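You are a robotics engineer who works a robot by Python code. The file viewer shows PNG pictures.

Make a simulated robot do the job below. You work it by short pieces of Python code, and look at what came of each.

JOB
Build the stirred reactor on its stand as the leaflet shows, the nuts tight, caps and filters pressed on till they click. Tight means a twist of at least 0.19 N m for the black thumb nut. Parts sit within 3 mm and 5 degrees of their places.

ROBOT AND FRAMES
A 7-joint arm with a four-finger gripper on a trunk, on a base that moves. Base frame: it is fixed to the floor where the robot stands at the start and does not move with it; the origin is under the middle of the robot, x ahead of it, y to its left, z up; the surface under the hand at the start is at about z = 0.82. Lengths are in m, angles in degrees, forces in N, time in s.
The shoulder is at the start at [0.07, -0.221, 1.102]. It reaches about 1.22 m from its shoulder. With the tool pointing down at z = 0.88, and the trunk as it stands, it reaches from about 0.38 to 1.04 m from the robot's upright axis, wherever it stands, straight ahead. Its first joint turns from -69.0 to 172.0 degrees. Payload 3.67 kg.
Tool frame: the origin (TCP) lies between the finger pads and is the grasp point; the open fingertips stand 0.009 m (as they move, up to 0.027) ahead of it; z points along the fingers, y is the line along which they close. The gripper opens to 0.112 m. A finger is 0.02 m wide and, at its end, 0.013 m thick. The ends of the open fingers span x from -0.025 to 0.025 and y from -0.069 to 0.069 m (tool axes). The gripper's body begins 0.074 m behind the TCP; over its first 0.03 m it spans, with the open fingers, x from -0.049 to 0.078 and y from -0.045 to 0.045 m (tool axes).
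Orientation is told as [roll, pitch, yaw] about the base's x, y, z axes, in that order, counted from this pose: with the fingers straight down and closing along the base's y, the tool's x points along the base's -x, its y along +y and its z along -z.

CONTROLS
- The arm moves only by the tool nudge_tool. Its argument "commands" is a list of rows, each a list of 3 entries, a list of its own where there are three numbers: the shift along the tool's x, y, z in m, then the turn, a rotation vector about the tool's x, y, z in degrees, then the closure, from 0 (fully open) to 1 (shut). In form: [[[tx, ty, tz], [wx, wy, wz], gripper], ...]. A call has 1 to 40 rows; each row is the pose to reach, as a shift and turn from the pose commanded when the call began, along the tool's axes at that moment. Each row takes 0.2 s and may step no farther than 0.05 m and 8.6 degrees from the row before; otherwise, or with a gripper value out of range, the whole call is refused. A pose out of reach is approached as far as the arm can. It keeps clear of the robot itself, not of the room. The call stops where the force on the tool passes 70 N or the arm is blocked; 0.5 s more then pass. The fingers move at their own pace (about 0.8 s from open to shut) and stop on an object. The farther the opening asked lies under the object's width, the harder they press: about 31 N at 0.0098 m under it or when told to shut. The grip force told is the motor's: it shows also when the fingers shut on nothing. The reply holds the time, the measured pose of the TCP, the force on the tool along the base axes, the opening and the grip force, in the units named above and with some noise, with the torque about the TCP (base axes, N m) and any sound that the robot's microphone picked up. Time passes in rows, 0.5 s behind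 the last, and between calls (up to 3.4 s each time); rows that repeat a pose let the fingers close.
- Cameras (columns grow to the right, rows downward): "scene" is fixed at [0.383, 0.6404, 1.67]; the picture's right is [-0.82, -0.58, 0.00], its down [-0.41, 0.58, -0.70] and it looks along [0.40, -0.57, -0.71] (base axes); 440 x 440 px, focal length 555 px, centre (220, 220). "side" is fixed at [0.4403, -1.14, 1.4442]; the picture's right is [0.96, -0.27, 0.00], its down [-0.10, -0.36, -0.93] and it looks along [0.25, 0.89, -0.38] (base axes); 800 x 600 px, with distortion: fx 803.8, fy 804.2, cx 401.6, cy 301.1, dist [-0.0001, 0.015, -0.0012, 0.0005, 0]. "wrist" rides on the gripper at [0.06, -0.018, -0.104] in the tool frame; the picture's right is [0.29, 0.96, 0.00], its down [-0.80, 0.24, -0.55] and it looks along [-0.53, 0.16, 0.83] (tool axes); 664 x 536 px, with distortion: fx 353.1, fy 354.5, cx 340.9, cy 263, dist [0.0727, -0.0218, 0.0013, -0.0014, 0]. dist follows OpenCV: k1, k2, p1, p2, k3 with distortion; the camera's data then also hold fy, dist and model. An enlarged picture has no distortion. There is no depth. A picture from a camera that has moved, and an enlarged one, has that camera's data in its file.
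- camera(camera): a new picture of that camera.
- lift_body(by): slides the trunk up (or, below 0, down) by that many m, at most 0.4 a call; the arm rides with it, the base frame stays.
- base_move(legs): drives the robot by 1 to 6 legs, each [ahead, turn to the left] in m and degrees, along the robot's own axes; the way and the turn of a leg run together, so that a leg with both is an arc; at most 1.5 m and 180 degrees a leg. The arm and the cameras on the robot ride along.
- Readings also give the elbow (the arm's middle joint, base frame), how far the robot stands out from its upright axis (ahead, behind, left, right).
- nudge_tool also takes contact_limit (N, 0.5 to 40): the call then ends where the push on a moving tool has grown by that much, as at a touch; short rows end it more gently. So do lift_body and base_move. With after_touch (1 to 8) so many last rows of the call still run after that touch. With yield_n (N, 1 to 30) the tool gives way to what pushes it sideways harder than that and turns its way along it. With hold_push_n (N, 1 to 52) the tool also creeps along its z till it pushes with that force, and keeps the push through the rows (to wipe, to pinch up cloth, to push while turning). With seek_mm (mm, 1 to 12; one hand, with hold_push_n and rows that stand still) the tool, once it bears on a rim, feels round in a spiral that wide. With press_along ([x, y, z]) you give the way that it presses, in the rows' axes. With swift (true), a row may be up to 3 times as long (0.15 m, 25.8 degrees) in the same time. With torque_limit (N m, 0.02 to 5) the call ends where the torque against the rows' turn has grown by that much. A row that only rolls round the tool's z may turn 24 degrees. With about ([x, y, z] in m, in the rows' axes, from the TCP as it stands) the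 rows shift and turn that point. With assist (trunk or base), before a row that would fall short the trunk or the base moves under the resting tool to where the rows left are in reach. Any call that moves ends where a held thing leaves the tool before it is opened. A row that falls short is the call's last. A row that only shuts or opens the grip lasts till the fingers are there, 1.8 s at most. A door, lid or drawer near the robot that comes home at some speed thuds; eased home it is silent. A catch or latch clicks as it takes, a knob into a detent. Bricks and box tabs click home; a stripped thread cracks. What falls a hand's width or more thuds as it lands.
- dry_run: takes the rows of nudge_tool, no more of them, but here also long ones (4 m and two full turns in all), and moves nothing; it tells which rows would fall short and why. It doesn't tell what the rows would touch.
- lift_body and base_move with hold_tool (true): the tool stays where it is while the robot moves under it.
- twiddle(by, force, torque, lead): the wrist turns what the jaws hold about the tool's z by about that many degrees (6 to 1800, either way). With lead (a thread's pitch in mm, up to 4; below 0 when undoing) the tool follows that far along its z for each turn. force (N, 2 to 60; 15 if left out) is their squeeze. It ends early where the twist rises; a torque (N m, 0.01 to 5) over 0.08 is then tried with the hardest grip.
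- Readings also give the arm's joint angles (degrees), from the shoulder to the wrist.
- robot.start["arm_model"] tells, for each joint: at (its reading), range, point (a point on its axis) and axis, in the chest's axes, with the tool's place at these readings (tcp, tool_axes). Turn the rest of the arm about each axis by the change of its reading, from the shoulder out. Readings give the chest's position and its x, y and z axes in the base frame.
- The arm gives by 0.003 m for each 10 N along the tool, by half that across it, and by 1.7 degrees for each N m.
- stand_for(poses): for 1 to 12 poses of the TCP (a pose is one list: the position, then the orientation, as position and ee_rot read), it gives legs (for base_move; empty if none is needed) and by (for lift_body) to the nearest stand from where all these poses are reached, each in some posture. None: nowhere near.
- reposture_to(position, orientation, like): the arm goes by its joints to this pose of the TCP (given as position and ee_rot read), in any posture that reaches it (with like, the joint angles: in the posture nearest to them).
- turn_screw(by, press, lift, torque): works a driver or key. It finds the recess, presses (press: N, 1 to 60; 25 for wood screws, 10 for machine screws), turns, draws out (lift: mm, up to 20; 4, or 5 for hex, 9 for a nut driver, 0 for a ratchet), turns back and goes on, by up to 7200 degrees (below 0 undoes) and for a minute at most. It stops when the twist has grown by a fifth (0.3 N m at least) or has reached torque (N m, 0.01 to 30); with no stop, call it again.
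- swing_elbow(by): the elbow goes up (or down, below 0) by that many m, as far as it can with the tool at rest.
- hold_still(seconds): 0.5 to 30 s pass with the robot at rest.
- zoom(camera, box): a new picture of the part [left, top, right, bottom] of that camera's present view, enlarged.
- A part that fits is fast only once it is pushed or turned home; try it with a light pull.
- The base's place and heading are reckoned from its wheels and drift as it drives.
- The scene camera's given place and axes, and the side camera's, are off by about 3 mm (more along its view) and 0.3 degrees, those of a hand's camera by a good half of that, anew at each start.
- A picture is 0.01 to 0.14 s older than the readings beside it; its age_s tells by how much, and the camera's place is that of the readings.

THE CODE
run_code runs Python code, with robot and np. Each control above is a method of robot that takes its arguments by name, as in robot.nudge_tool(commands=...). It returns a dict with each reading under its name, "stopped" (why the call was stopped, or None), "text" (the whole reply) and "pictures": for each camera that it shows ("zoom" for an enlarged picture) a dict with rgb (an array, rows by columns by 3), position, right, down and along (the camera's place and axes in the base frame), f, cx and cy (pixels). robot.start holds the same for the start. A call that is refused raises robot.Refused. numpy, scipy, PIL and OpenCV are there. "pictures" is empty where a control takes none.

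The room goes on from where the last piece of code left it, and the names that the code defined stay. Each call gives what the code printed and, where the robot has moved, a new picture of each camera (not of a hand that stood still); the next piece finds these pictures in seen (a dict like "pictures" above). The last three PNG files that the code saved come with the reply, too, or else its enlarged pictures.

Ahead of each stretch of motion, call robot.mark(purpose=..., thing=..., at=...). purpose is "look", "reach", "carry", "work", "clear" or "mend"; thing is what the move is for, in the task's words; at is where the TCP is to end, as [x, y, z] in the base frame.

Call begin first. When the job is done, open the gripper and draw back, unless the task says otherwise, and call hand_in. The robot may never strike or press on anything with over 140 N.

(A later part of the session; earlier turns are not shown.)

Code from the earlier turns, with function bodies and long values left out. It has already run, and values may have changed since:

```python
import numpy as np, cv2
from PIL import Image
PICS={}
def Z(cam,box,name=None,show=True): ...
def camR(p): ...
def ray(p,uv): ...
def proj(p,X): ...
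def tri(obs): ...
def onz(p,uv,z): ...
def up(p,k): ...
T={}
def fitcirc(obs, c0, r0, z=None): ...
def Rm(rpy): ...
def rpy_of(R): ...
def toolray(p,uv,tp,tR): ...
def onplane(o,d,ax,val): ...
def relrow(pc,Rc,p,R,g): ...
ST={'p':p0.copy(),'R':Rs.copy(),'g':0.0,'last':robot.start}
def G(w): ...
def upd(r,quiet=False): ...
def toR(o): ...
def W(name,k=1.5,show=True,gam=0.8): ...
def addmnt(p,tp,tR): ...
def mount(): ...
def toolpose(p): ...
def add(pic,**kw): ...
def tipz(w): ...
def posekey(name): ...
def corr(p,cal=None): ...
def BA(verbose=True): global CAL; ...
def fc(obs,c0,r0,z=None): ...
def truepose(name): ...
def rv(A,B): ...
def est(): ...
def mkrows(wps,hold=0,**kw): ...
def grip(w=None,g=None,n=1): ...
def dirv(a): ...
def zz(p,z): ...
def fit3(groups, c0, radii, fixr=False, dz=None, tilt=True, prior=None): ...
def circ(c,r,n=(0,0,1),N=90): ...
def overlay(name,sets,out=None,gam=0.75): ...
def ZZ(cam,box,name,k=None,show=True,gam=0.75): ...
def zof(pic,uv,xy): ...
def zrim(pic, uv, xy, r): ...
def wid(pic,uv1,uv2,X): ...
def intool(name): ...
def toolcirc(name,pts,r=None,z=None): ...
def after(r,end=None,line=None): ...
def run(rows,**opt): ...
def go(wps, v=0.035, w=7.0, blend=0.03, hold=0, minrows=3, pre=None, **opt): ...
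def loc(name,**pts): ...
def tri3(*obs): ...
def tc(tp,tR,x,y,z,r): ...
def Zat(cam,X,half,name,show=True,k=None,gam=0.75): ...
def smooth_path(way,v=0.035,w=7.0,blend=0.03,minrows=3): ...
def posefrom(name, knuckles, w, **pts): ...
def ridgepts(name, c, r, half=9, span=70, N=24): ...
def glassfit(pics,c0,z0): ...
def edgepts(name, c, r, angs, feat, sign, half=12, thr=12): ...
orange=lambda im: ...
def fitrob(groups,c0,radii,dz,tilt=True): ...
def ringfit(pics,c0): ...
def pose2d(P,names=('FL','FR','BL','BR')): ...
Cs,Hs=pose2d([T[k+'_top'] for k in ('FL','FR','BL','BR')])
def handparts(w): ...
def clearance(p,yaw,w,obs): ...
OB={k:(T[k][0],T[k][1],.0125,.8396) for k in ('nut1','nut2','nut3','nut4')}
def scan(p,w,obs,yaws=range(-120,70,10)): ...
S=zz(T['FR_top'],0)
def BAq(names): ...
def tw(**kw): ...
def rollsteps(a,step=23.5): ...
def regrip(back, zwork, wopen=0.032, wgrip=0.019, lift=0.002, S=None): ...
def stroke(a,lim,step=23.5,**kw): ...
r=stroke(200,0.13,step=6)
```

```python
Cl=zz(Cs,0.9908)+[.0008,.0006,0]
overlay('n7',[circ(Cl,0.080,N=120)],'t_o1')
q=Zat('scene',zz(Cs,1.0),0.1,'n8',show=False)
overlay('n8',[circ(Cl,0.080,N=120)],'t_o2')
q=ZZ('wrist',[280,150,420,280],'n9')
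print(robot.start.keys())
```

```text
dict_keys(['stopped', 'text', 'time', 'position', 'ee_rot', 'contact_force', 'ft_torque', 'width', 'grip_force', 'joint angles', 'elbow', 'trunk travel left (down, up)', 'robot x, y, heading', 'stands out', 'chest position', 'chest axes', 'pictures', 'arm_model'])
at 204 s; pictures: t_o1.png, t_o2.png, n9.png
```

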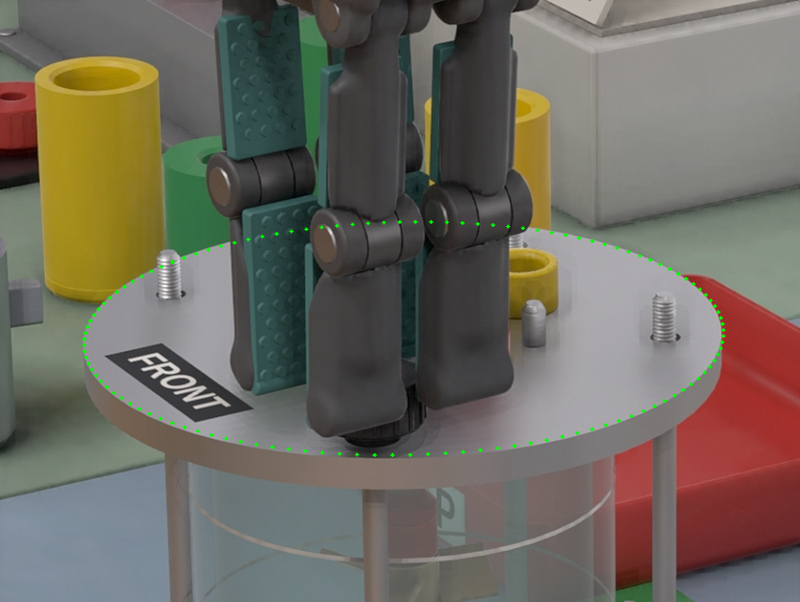

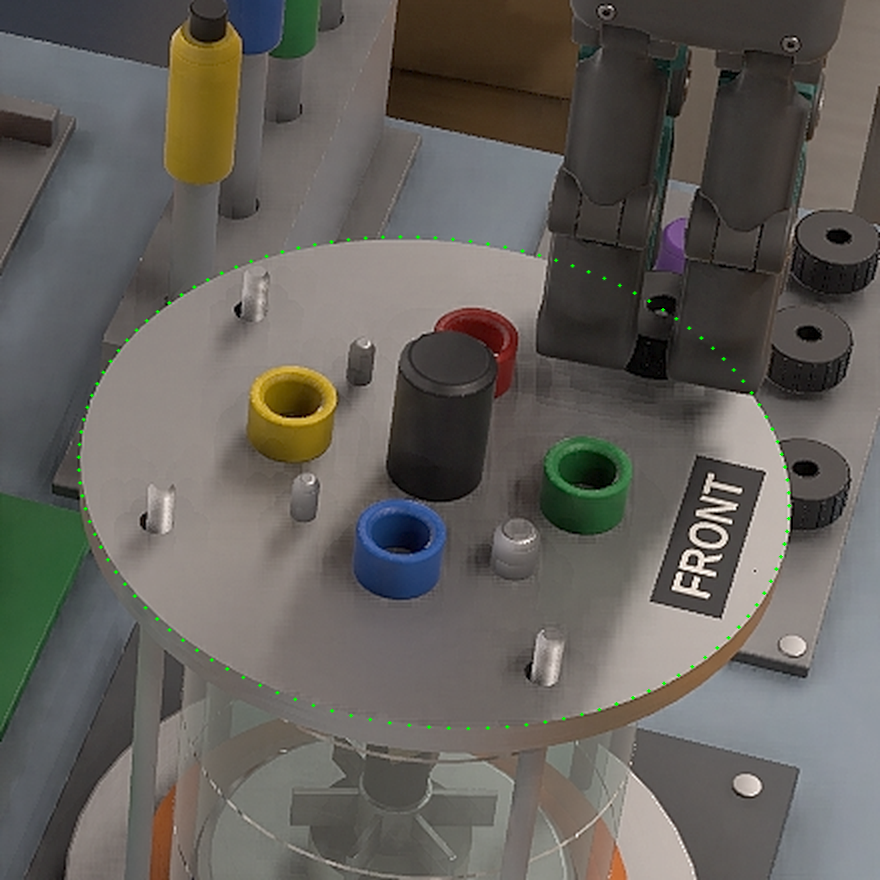

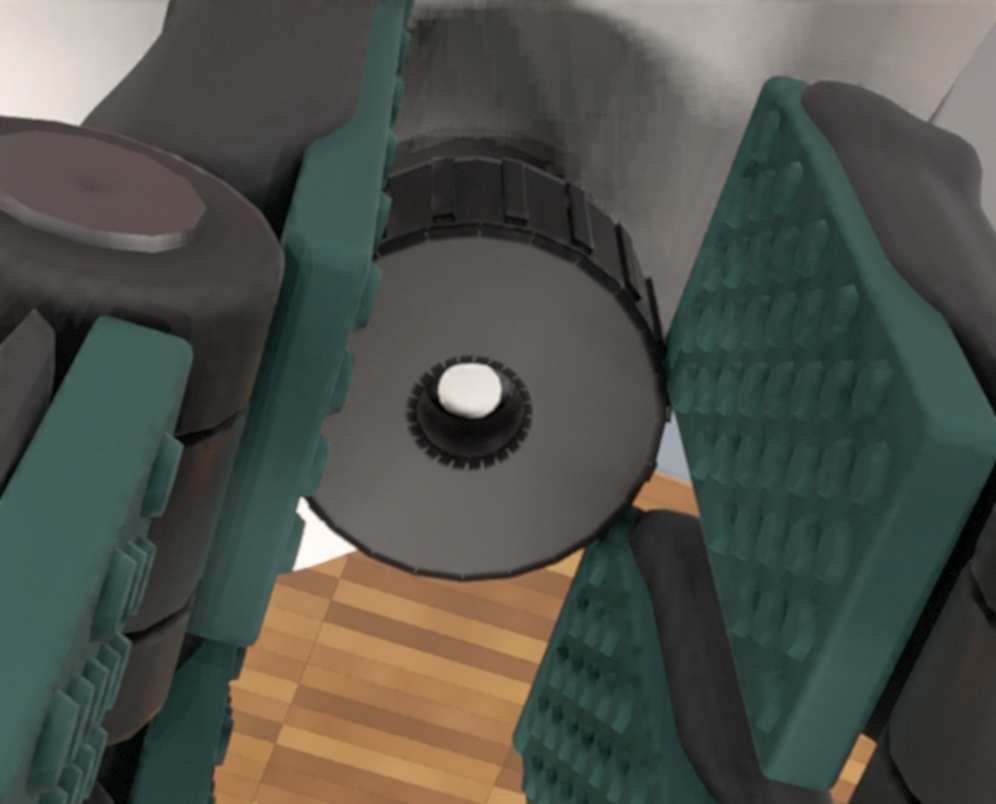

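```python
robot.mark(purpose='work',thing='black thumb nut',at=[0.6708,-0.0704,1.0316])
r=stroke(75,0.25,step=2.5)
print(r['text'])
q=ZZ('wrist',[280,150,420,280],'n10')
```

```text
rows 31 t 210.5 pos [0.6698, -0.0704, 1.0312] rot [0.1, -0.2, 124.7] F [2.1, -2.4, -0.1] T [0.03, -0.04, 0.17] w 0.0221 gf 25.2 | stop: None
    joints allow a turn about the tool's z of: [80.0, -300.0]
    j [138.3, 26.0, 46.0, 109.6, 128.3, 64.0, 112.5] chest z 1.1017
    est [ 0.6697 -0.0706  1.0313] [  0.04  -0.05 124.7 ] est-cmd mm [-1.09 -0.15 -0.29] read-cam [ 0.19  0.33 -0.22]
    joint 7 moved 68.3
time: 210.5
position: [0.6698, -0.0704, 1.0312]
ee_rot: [0.1, -0.2, 124.7]
contact_force: [2.1, -2.4, -0.1]
ft_torque: [0.03, -0.04, 0.17]
width: 0.0221
grip_force: 25.2
joint angles: [138.3, 26.0, 46.0, 109.6, 128.3, 64.0, 112.5]
elbow: [0.407, -0.4276, 1.4411]
joints allow a turn about the tool's z of: [80.0, -300.0]
trunk travel left (down, up): [-0.551, 0.289]
robot x, y, heading: [0.0024, -0.0005, -0.0]
stands out: [0.745, 0.28, 0.3, 0.519]
chest position: [-0.0012, 0.0003, 1.1017]
chest axes: [[1.0, -0.0001, -0.0004], [0.0001, 1.0, 0.0004], [0.0004, -0.0004, 1.0]]
at 210 s; pictures: scene, wrist, side, n10.png
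```

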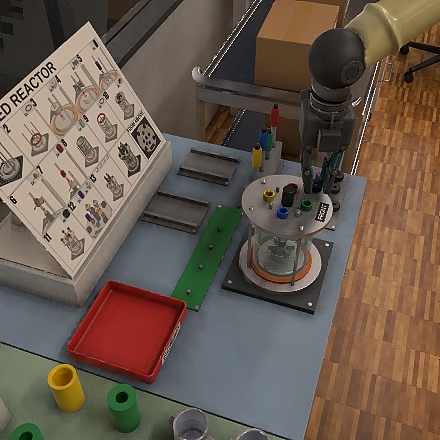

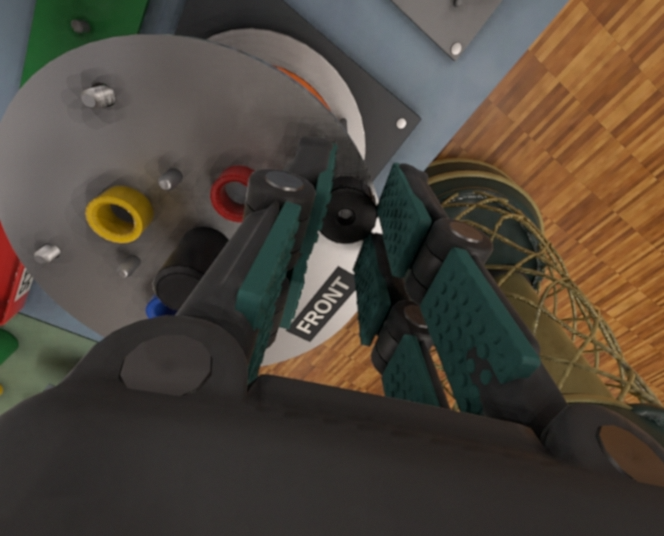

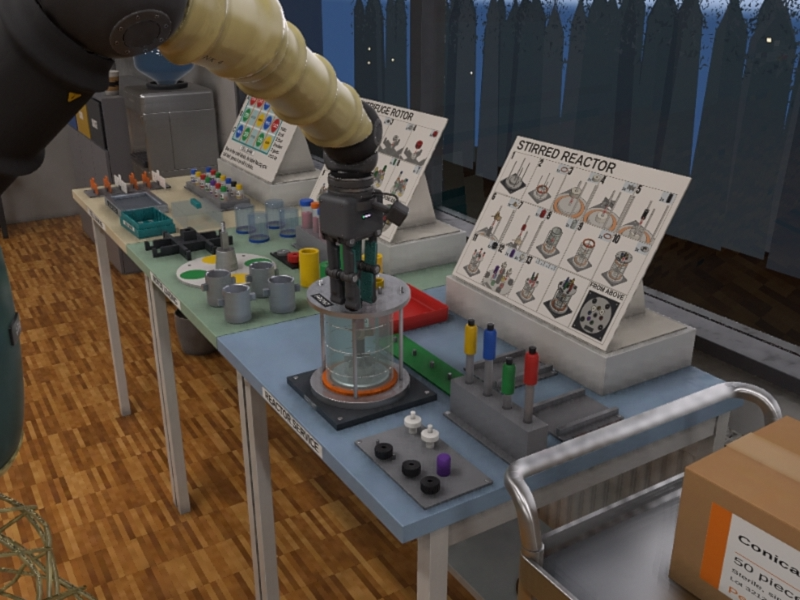

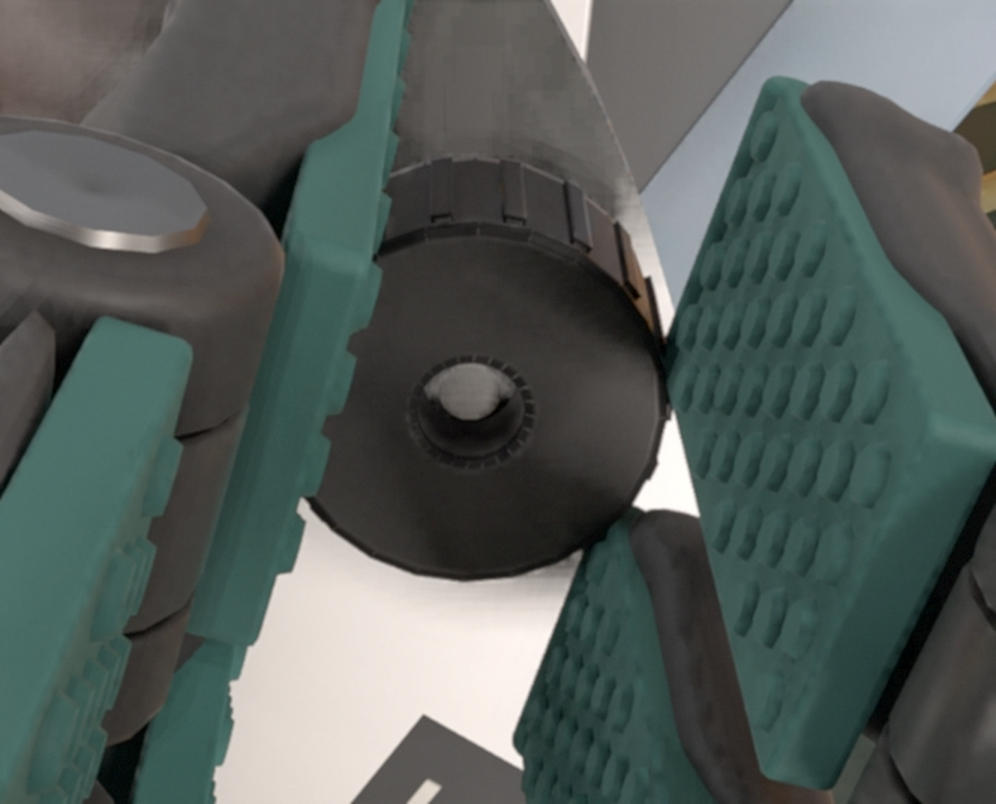

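```python
r=robot.camera(camera='wrist'); print(r.keys()); print(r['text'])
r=robot.zoom(camera='wrist',box=[280,150,420,280]); print(r.keys()); print(r['text'])
```

```text
dict_keys(['stopped', 'text', 'taken', 'pictures'])
taken
dict_keys(['stopped', 'text', '4.16 times; it has an f, cx and cy of its own', 'pictures'])
4.16 times; it has an f, cx and cy of its own
at 210 s; pictures: 511_zoom.png
```

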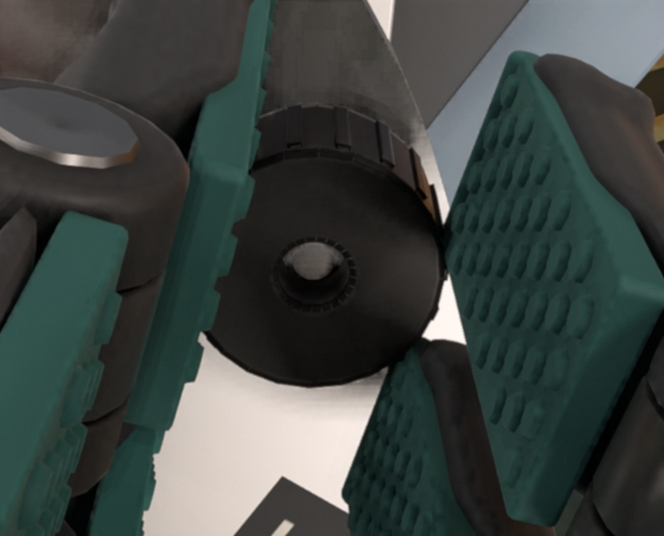

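```python
r=robot.hold_still(seconds=1.0); print(r['text'])
```

```text
time: 211.5
position: [0.6698, -0.0704, 1.0312]
ee_rot: [0.0, -0.1, 124.7]
contact_force: [1.3, -2.0, -0.2]
mean force: [1.6, -1.95, -0.1]
ft_torque: [-0.05, -0.06, 0.08]
width: 0.0221
grip_force: 25.4
joint angles: [138.3, 26.0, 45.9, 109.6, 128.3, 64.0, 112.5]
elbow: [0.407, -0.4276, 1.4411]
trunk travel left (down, up): [-0.551, 0.289]
robot x, y, heading: [0.0024, -0.0005, -0.0]
stands out: [0.745, 0.28, 0.3, 0.519]
chest position: [-0.0012, 0.0002, 1.1017]
chest axes: [[1.0, 0.0, -0.0004], [0.0, 1.0, 0.0005], [0.0004, -0.0005, 1.0]]
at 211 s; pictures: scene, wrist, side
```

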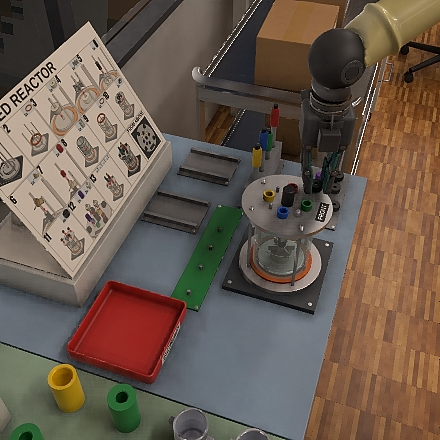

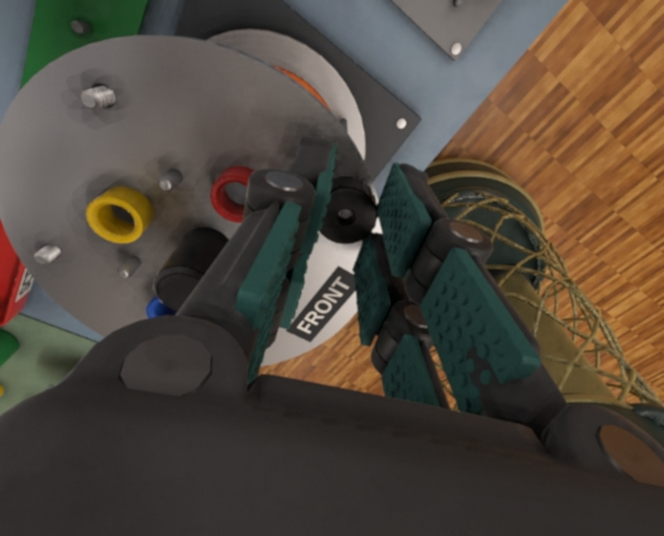

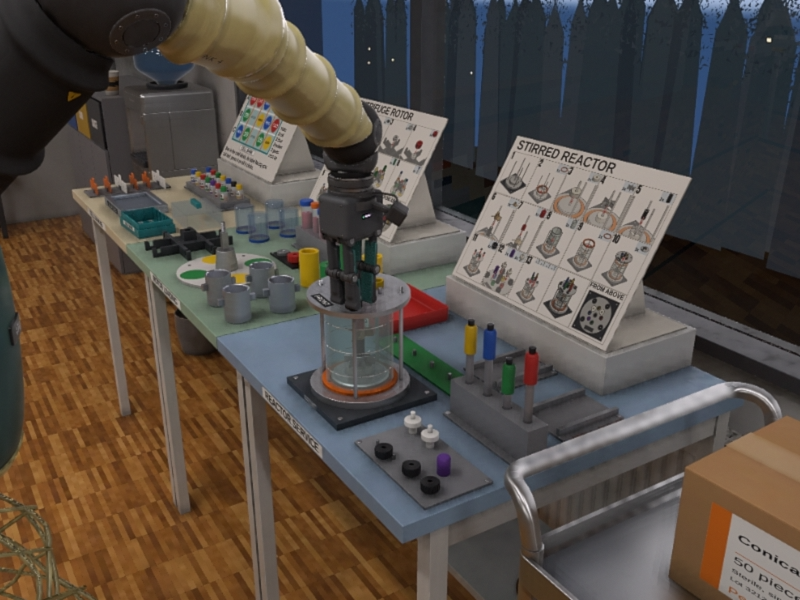

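```python
robot.mark(purpose='work',thing='black thumb nut',at=[0.6708,-0.0704,1.0316])
r=stroke(54,0.16,step=3)
print(r['text'])
q=ZZ('wrist',[280,150,420,280],'n11')
```

```text
rows 19 t 216.0 pos [0.6699, -0.0705, 1.0311] rot [0.3, 0.0, 70.8] F [-1.8, 1.0, 0.2] T [-0.09, -0.05, 0.15] w 0.0221 gf 25.1 | stop: None
    joints allow a turn about the tool's z of: [30.0, -350.0]
    j [145.1, 18.7, 35.6, 109.4, 139.3, 56.5, 157.7] chest z 1.1016
    est [ 0.6694 -0.0704  1.0306] [ 0.32  0.04 70.85] est-cmd mm [-1.41 -0.04 -0.99] read-cam [ 1.04 -0.11  0.99]
    joint 7 moved 45.2
time: 216.0
position: [0.6699, -0.0705, 1.0311]
ee_rot: [0.3, 0.0, 70.8]
contact_force: [-1.8, 1.0, 0.2]
ft_torque: [-0.09, -0.05, 0.15]
width: 0.0221
grip_force: 25.1
joint angles: [145.1, 18.7, 35.6, 109.4, 139.3, 56.5, 157.7]
elbow: [0.3796, -0.369, 1.4916]
joints allow a turn about the tool's z of: [30.0, -350.0]
trunk travel left (down, up): [-0.551, 0.289]
robot x, y, heading: [0.0024, -0.0005, -0.0]
stands out: [0.74, 0.28, 0.3, 0.457]
chest position: [-0.0013, 0.0005, 1.1016]
chest axes: [[1.0, 0.0, -0.0002], [0.0, 1.0, 0.0002], [0.0002, -0.0002, 1.0]]
at 216 s; pictures: scene, wrist, side, n11.png
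```

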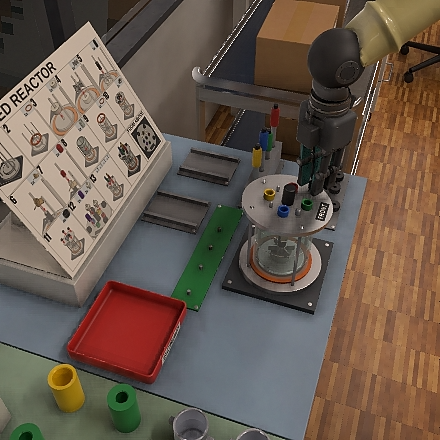

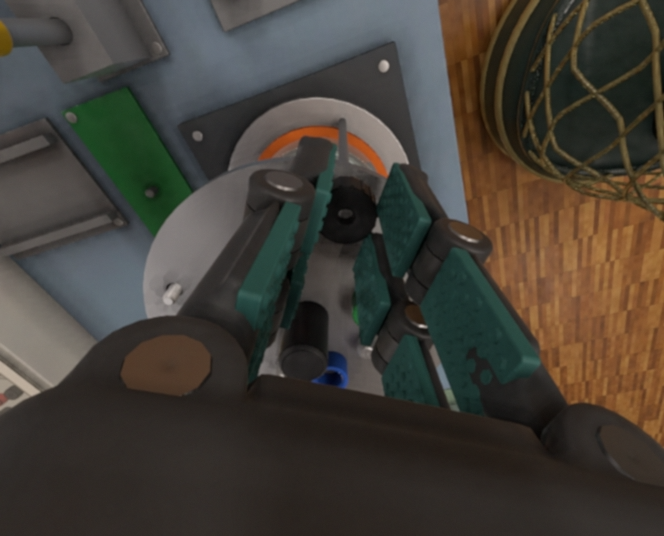

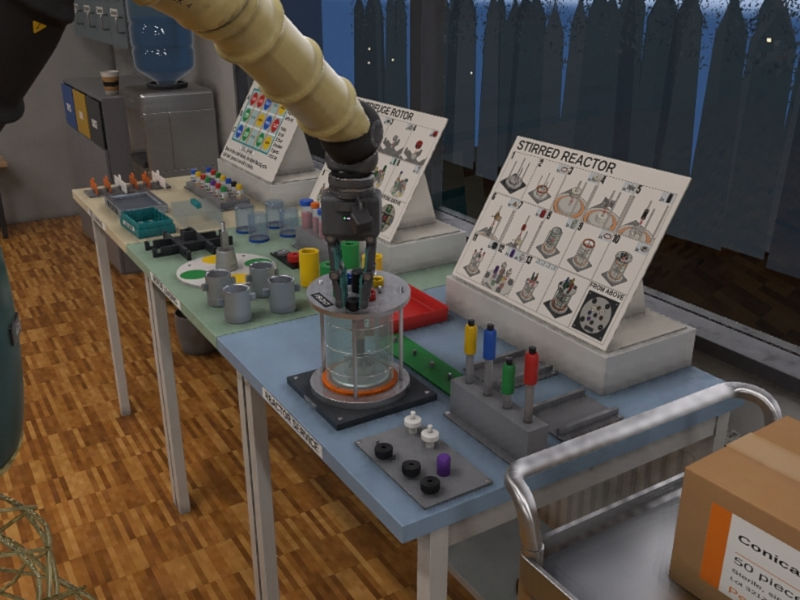

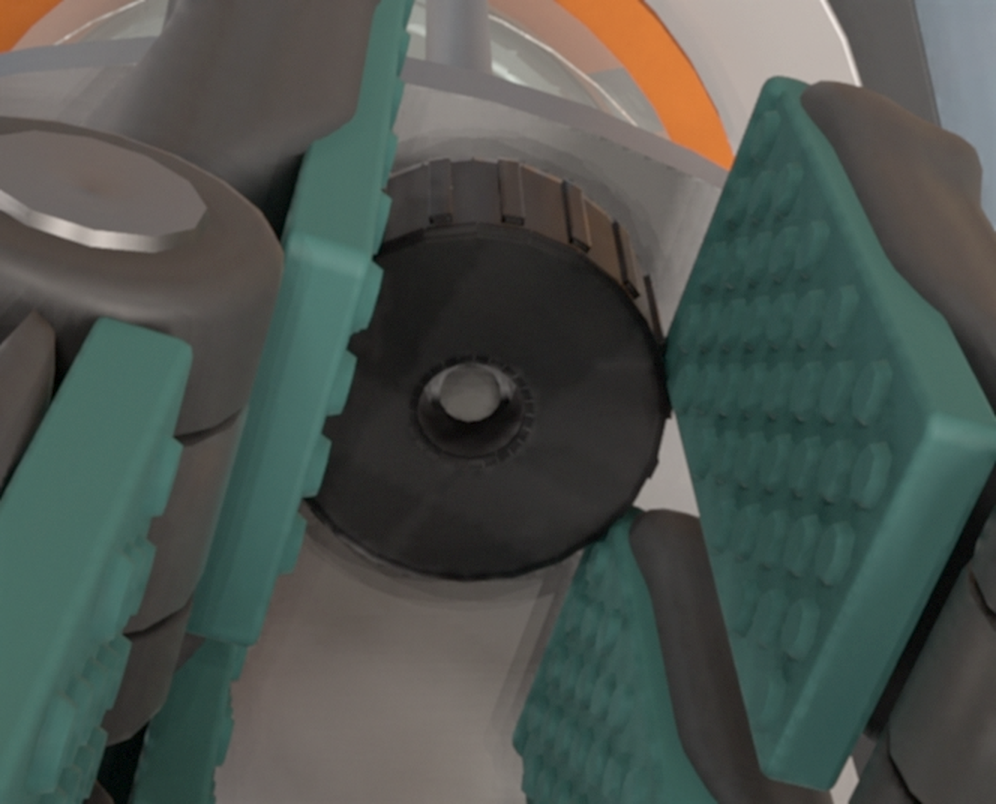

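```python
q=Zat('side',zz(Cs,1.0),0.1,'n12',show=False)
overlay('n12',[circ(Cl,0.080,N=120)],'t_o1')
q=Zat('scene',zz(Cs,1.0),0.1,'n13',show=False)
overlay('n13',[circ(Cl,0.080,N=120)],'t_o2')
```

```text
at 216 s; pictures: t_o1.png, t_o2.png
```

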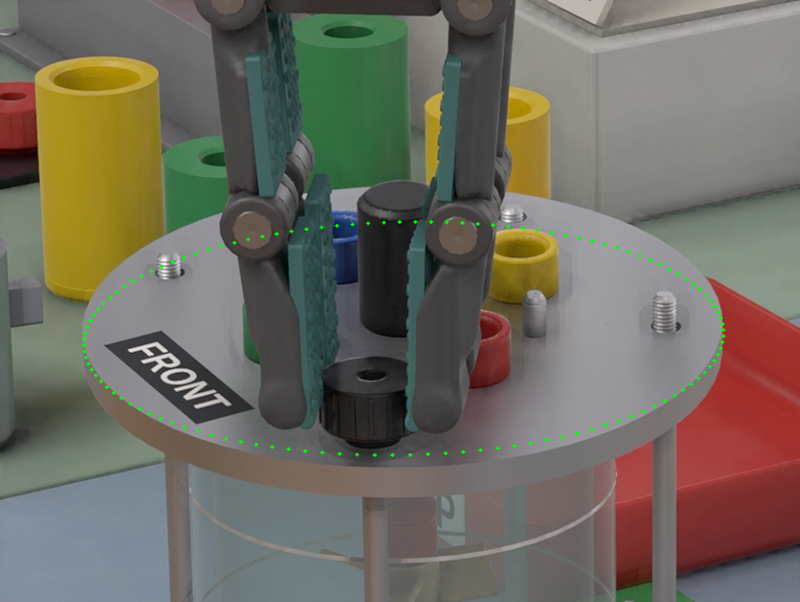

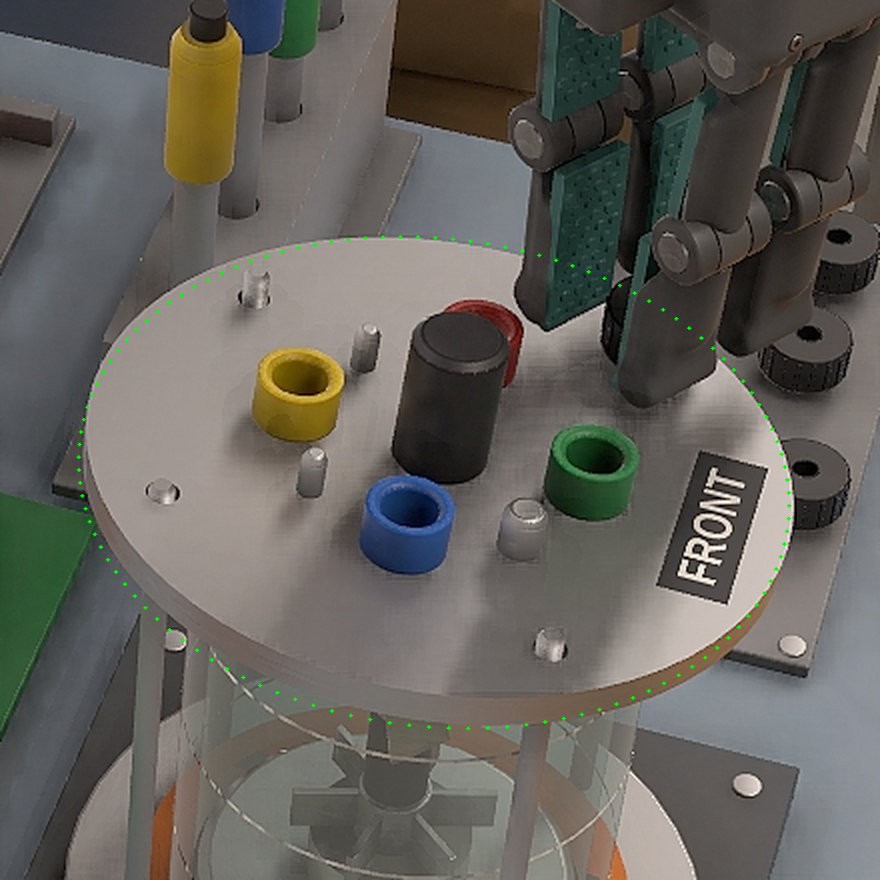

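```python
robot.mark(purpose='mend',thing='black thumb nut',at=[0.6708,-0.0704,1.0316])
rows=[[[0,0,0],[0,0,-x],ST['g']] for x in rollsteps(140,12)]
r=run(rows)
q=Zat('side',zz(Cs,0.98),0.1,'n14',show=False)
overlay('n14',[circ(Cl,0.080,N=120)],'t_o1')
q=Zat('scene',zz(Cs,1.0),0.1,'n15',show=False)
overlay('n15',[circ(Cl,0.080,N=120)],'t_o2')
```

```text
rows 13 t 219.0 pos [0.6699, -0.0705, 1.0315] rot [-0.2, 0.0, -149.6] F [0.9, 4.4, 0.2] T [0.0, 0.02, -0.1] w 0.0221 gf 24.7 | stop: None
    joints allow a turn about the tool's z of: [170.0, -210.0]
    j [128.0, 32.9, 59.9, 109.5, 118.1, 74.2, 33.8] chest z 1.102
    est [ 0.6706 -0.0707  1.0316] [  -0.1    -0.08 -149.63] est-cmd mm [-0.14 -0.29  0.01] read-cam [-1.5   0.39 -0.22]
at 219 s; pictures: scene, wrist, side, t_o1.png, t_o2.png
```

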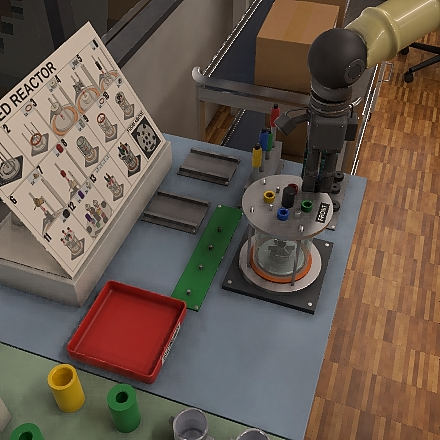

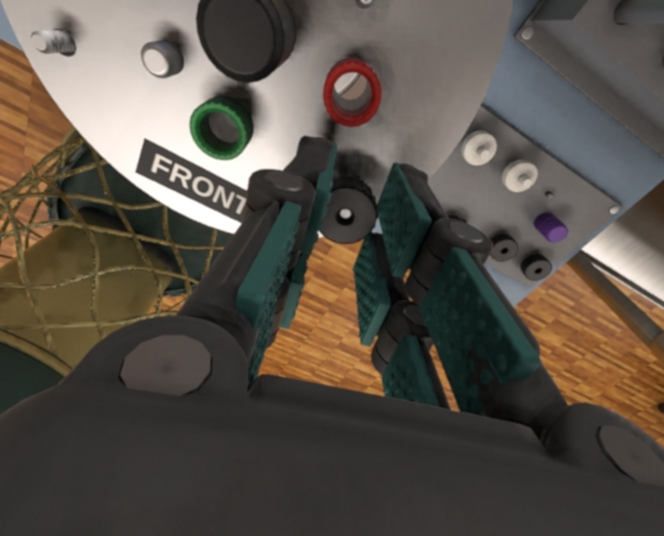

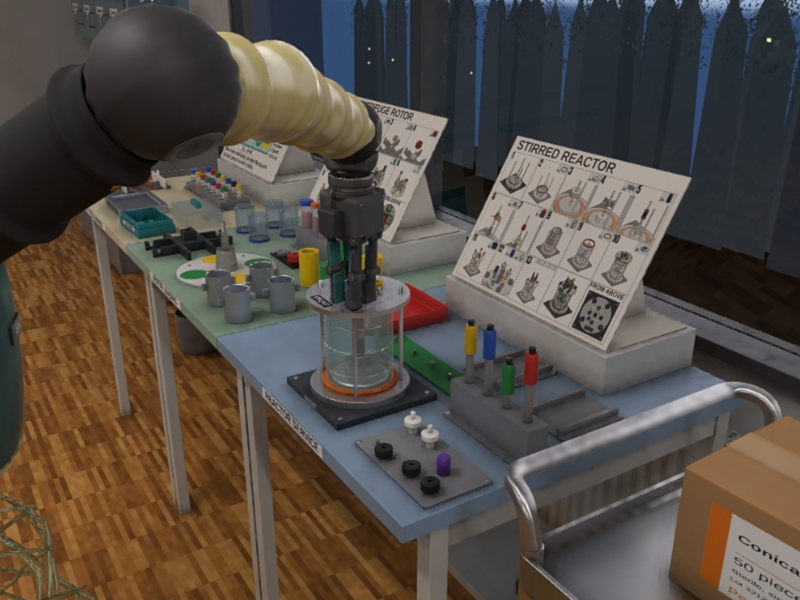

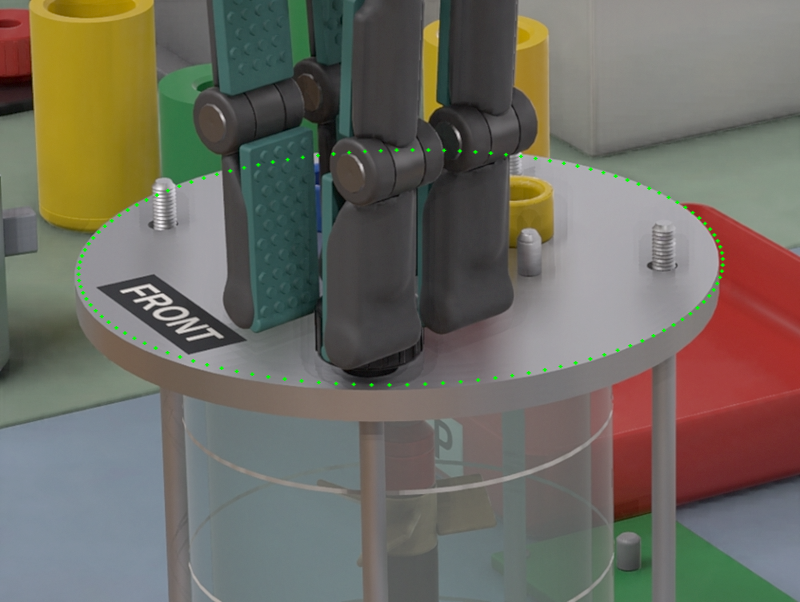

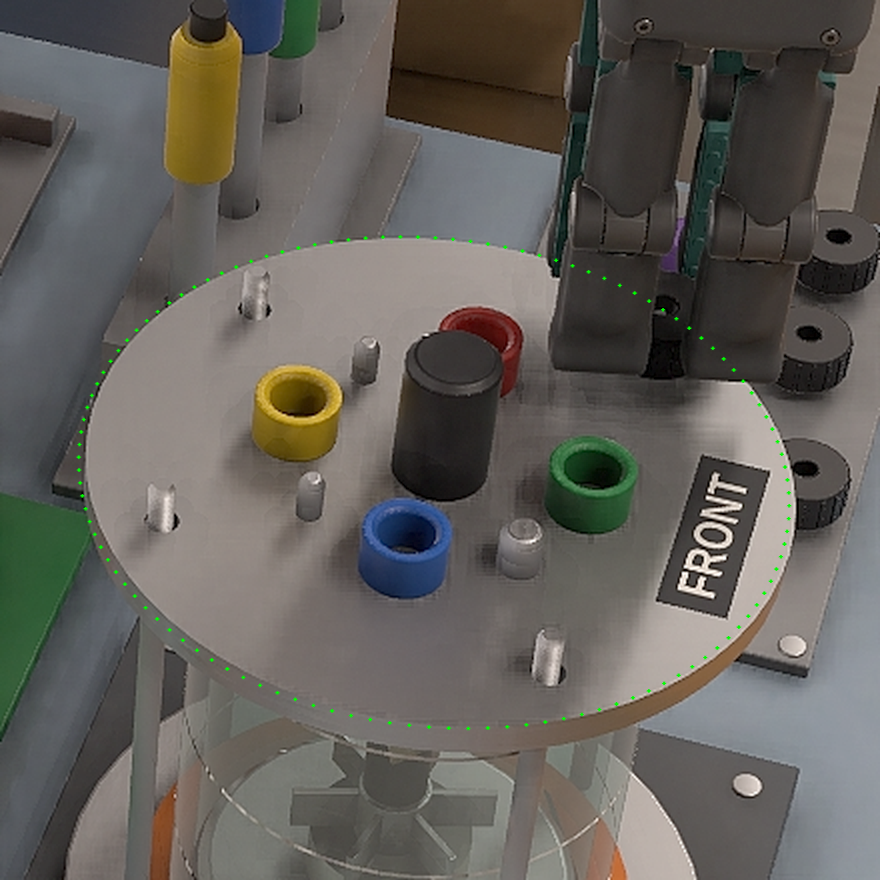

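```python
OB.pop('nut1',None)
P2=zz(OB['nut2'][:2],0.863)
print(clearance(P2,15,0.033,{k:v for k,v in OB.items() if k!='nut2'}))
robot.mark(purpose='reach',thing='black thumb nut',at=[float(x) for x in P2])
r=go([(zz(S,1.055),-149.6,G(.033)),([0.675,-0.20,1.055],-40,None),(zz(P2,0.90),15,None),(P2+[0,0,.012],15,None),(P2,15,None)],v=0.035,w=8.2,blend=0.025,pre=0.033)
W('w31')
q=Zat('side',zz(P2,0.85),0.06,'n16')
```

```text
(np.float64(0.013725373673146645), 'nut3', 'finger')
rows 28 t 226.1 pos [0.6785, -0.2143, 0.8638] rot [0.1, 0.3, 15.1] F [-0.9, -0.3, -1.3] T [0.01, -0.01, 0.0] w 0.0334 gf 0.2 | stop: None
    joints allow a turn about the tool's z of: [310.0, -30.0]
    j [106.0, 50.7, 67.7, 113.5, 95.8, 77.3, -134.9] chest z 1.1035
    est [ 0.6785 -0.2142  0.8631] [ 0.15  0.34 15.12] est-cmd mm [ 0.79 -1.5   0.13] read-cam [-0.04 -0.25  1.35]
at 226 s; pictures: scene, wrist, side, w31.png, n16.png
```

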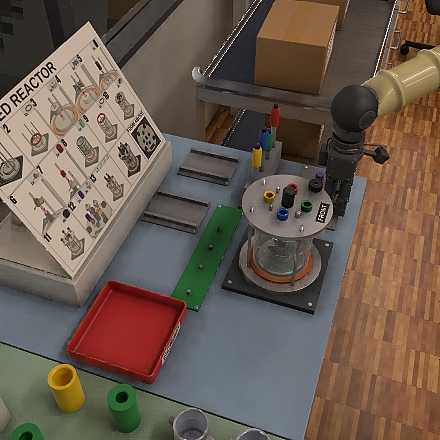

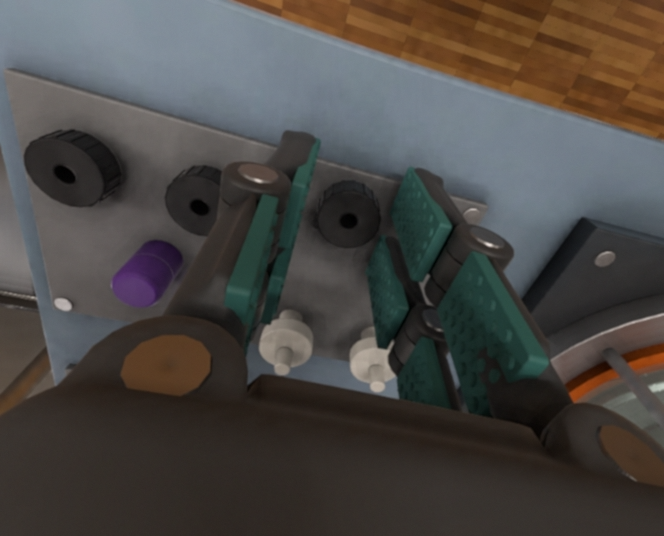

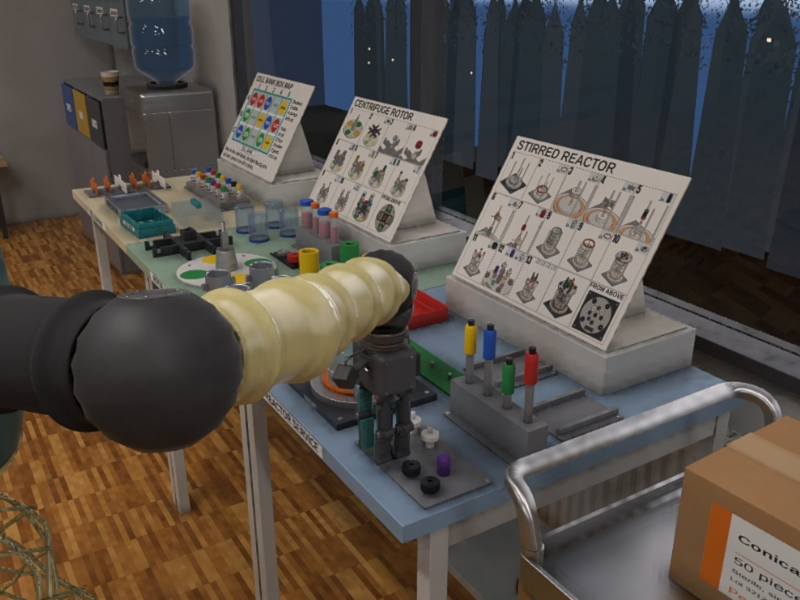

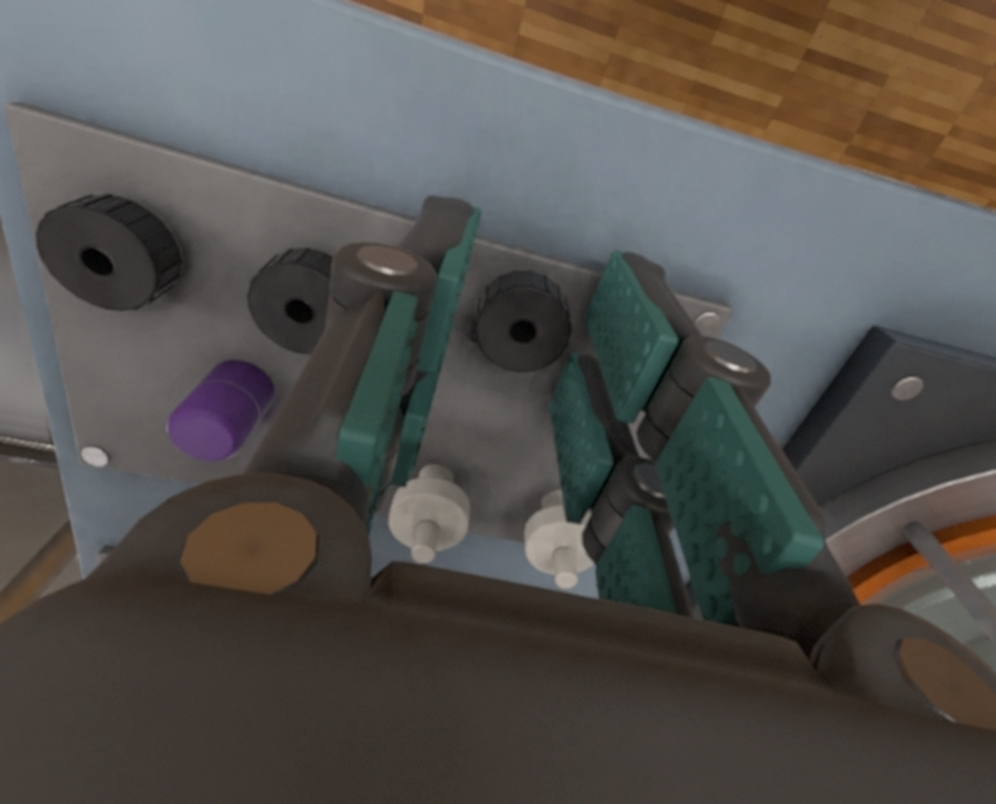

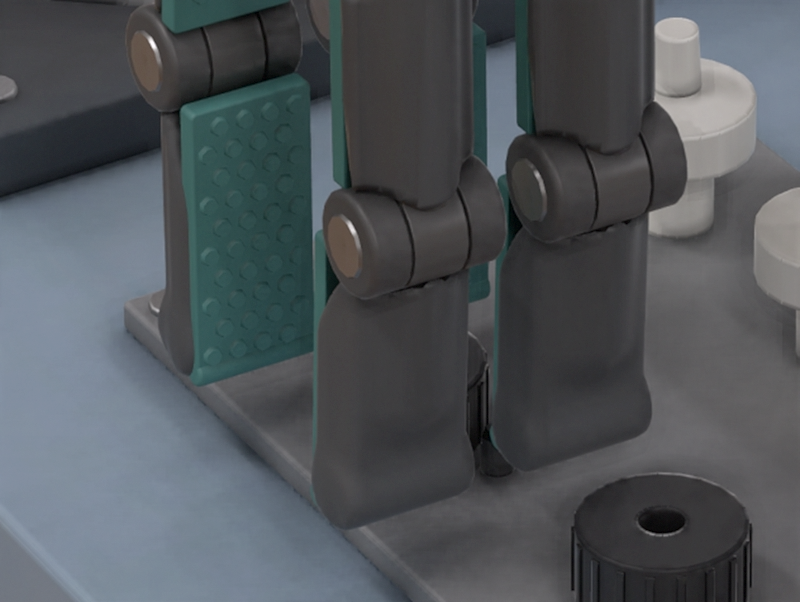

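```python
print('nut in tool',onz(intool('w31'),(523,330),ST['ep'][2]-0.8396))
robot.mark(purpose='reach',thing='black thumb nut',at=[float(x) for x in P2])
r=grip(0.017)
q=ZZ('wrist',[280,150,420,280],'n17')
```

```text
nut in tool [-0.0007  0.0015  0.0235]
t 226.7 pos [0.678, -0.2138, 0.8634] rot [0.1, 0.3, 15.1] F [-1.2, 0.2, 0.3] T [0.01, 0.01, -0.02] w 0.0224 gf 14.4 | stop: None
    mean force: [0.17, 0.01, 0.48] / joints allow a turn about the tool's z of: [310.0, -30.0]
    j [105.9, 50.7, 67.7, 113.6, 95.8, 77.3, -134.9] chest z 1.1035
    est [ 0.678  -0.2137  0.8628] [ 0.19  0.35 15.13] est-cmd mm [ 0.32 -1.02 -0.22] read-cam [-0.1  -0.22  1.23]
at 227 s; pictures: scene, wrist, side, n17.png
```

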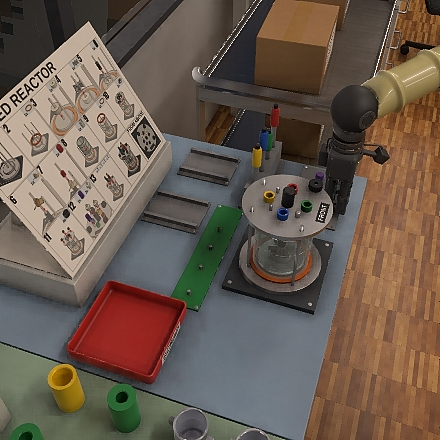

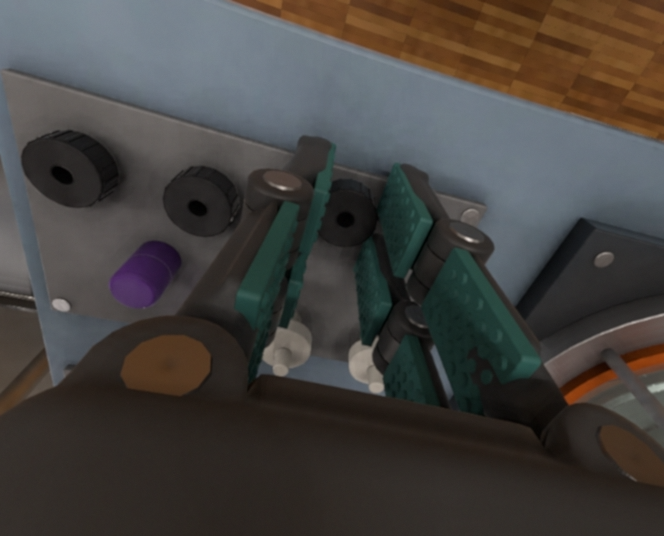

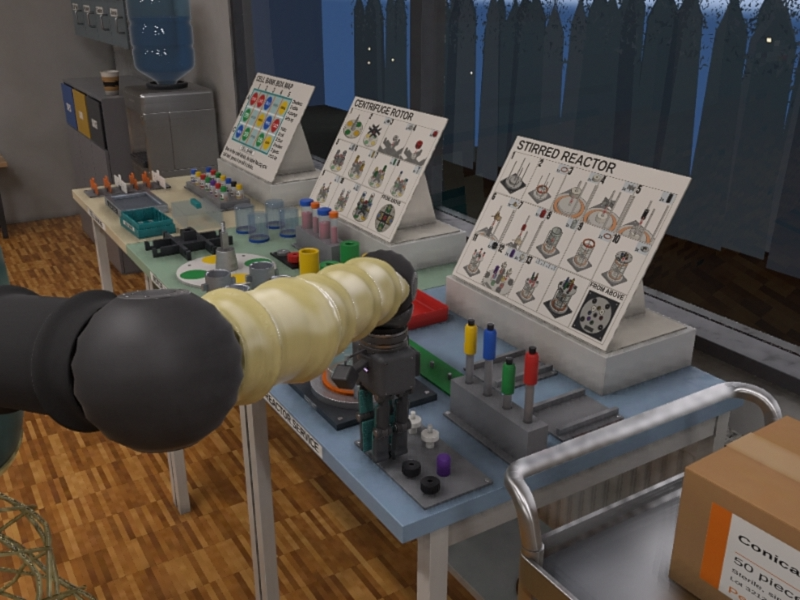

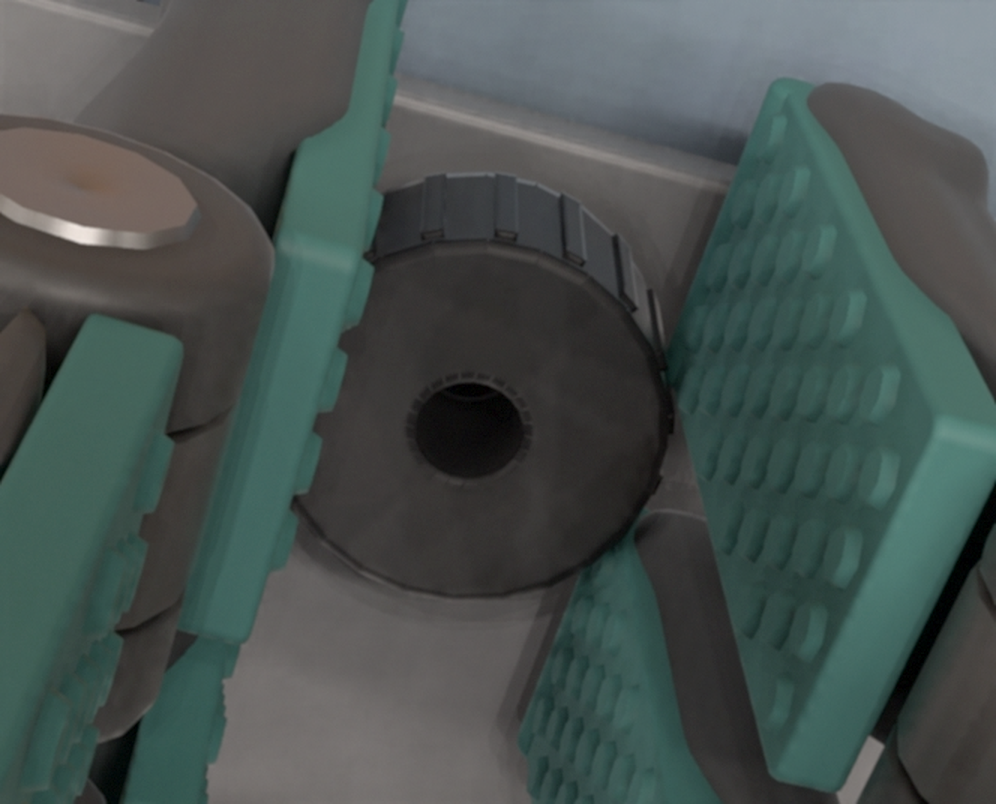

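```python
print('nut in tool',onz(intool('n17'),(470,428),0.0232))
OB.pop('nut2',None)
S_FR=np.array(S).copy(); S=zz(T['BL_top'],0)
H=zz(S,1.046)
robot.mark(purpose='carry',thing='black thumb nut',at=[float(S[0]),float(S[1]),1.0325])
r=go([(zz(P2,0.89),15,None),([0.682,-0.195,1.08],18,None),(zz(S,1.08),30,None),(H+[0,0,.008],30,None),(H,30,None)],v=0.035,blend=0.03)
W('w32')
q=Zat('side',zz(S,1.01),0.035,'n18')
q=Zat('scene',zz(S,1.01),0.04,'n19')
```

```text
nut in tool [-0.0007  0.0002  0.0232]
rows 19 t 230.9 pos [0.7328, 0.0435, 1.0451] rot [0.4, 0.3, 30.2] F [0.3, -1.1, -1.3] T [0.01, -0.02, 0.04] w 0.0224 gf 14.2 | stop: None
    joints allow a turn about the tool's z of: [340.0, -30.0]
    j [112.9, 22.9, 78.0, 94.5, 111.1, 85.9, -141.6] chest z 1.103
    est [0.7332 0.0441 1.0445] [ 0.32  0.28 30.18] est-cmd mm [-0.19  1.46 -1.5 ] read-cam [-0.82 -1.17  1.2 ]
at 231 s; pictures: scene, wrist, side, w32.png, n18.png, n19.png
```

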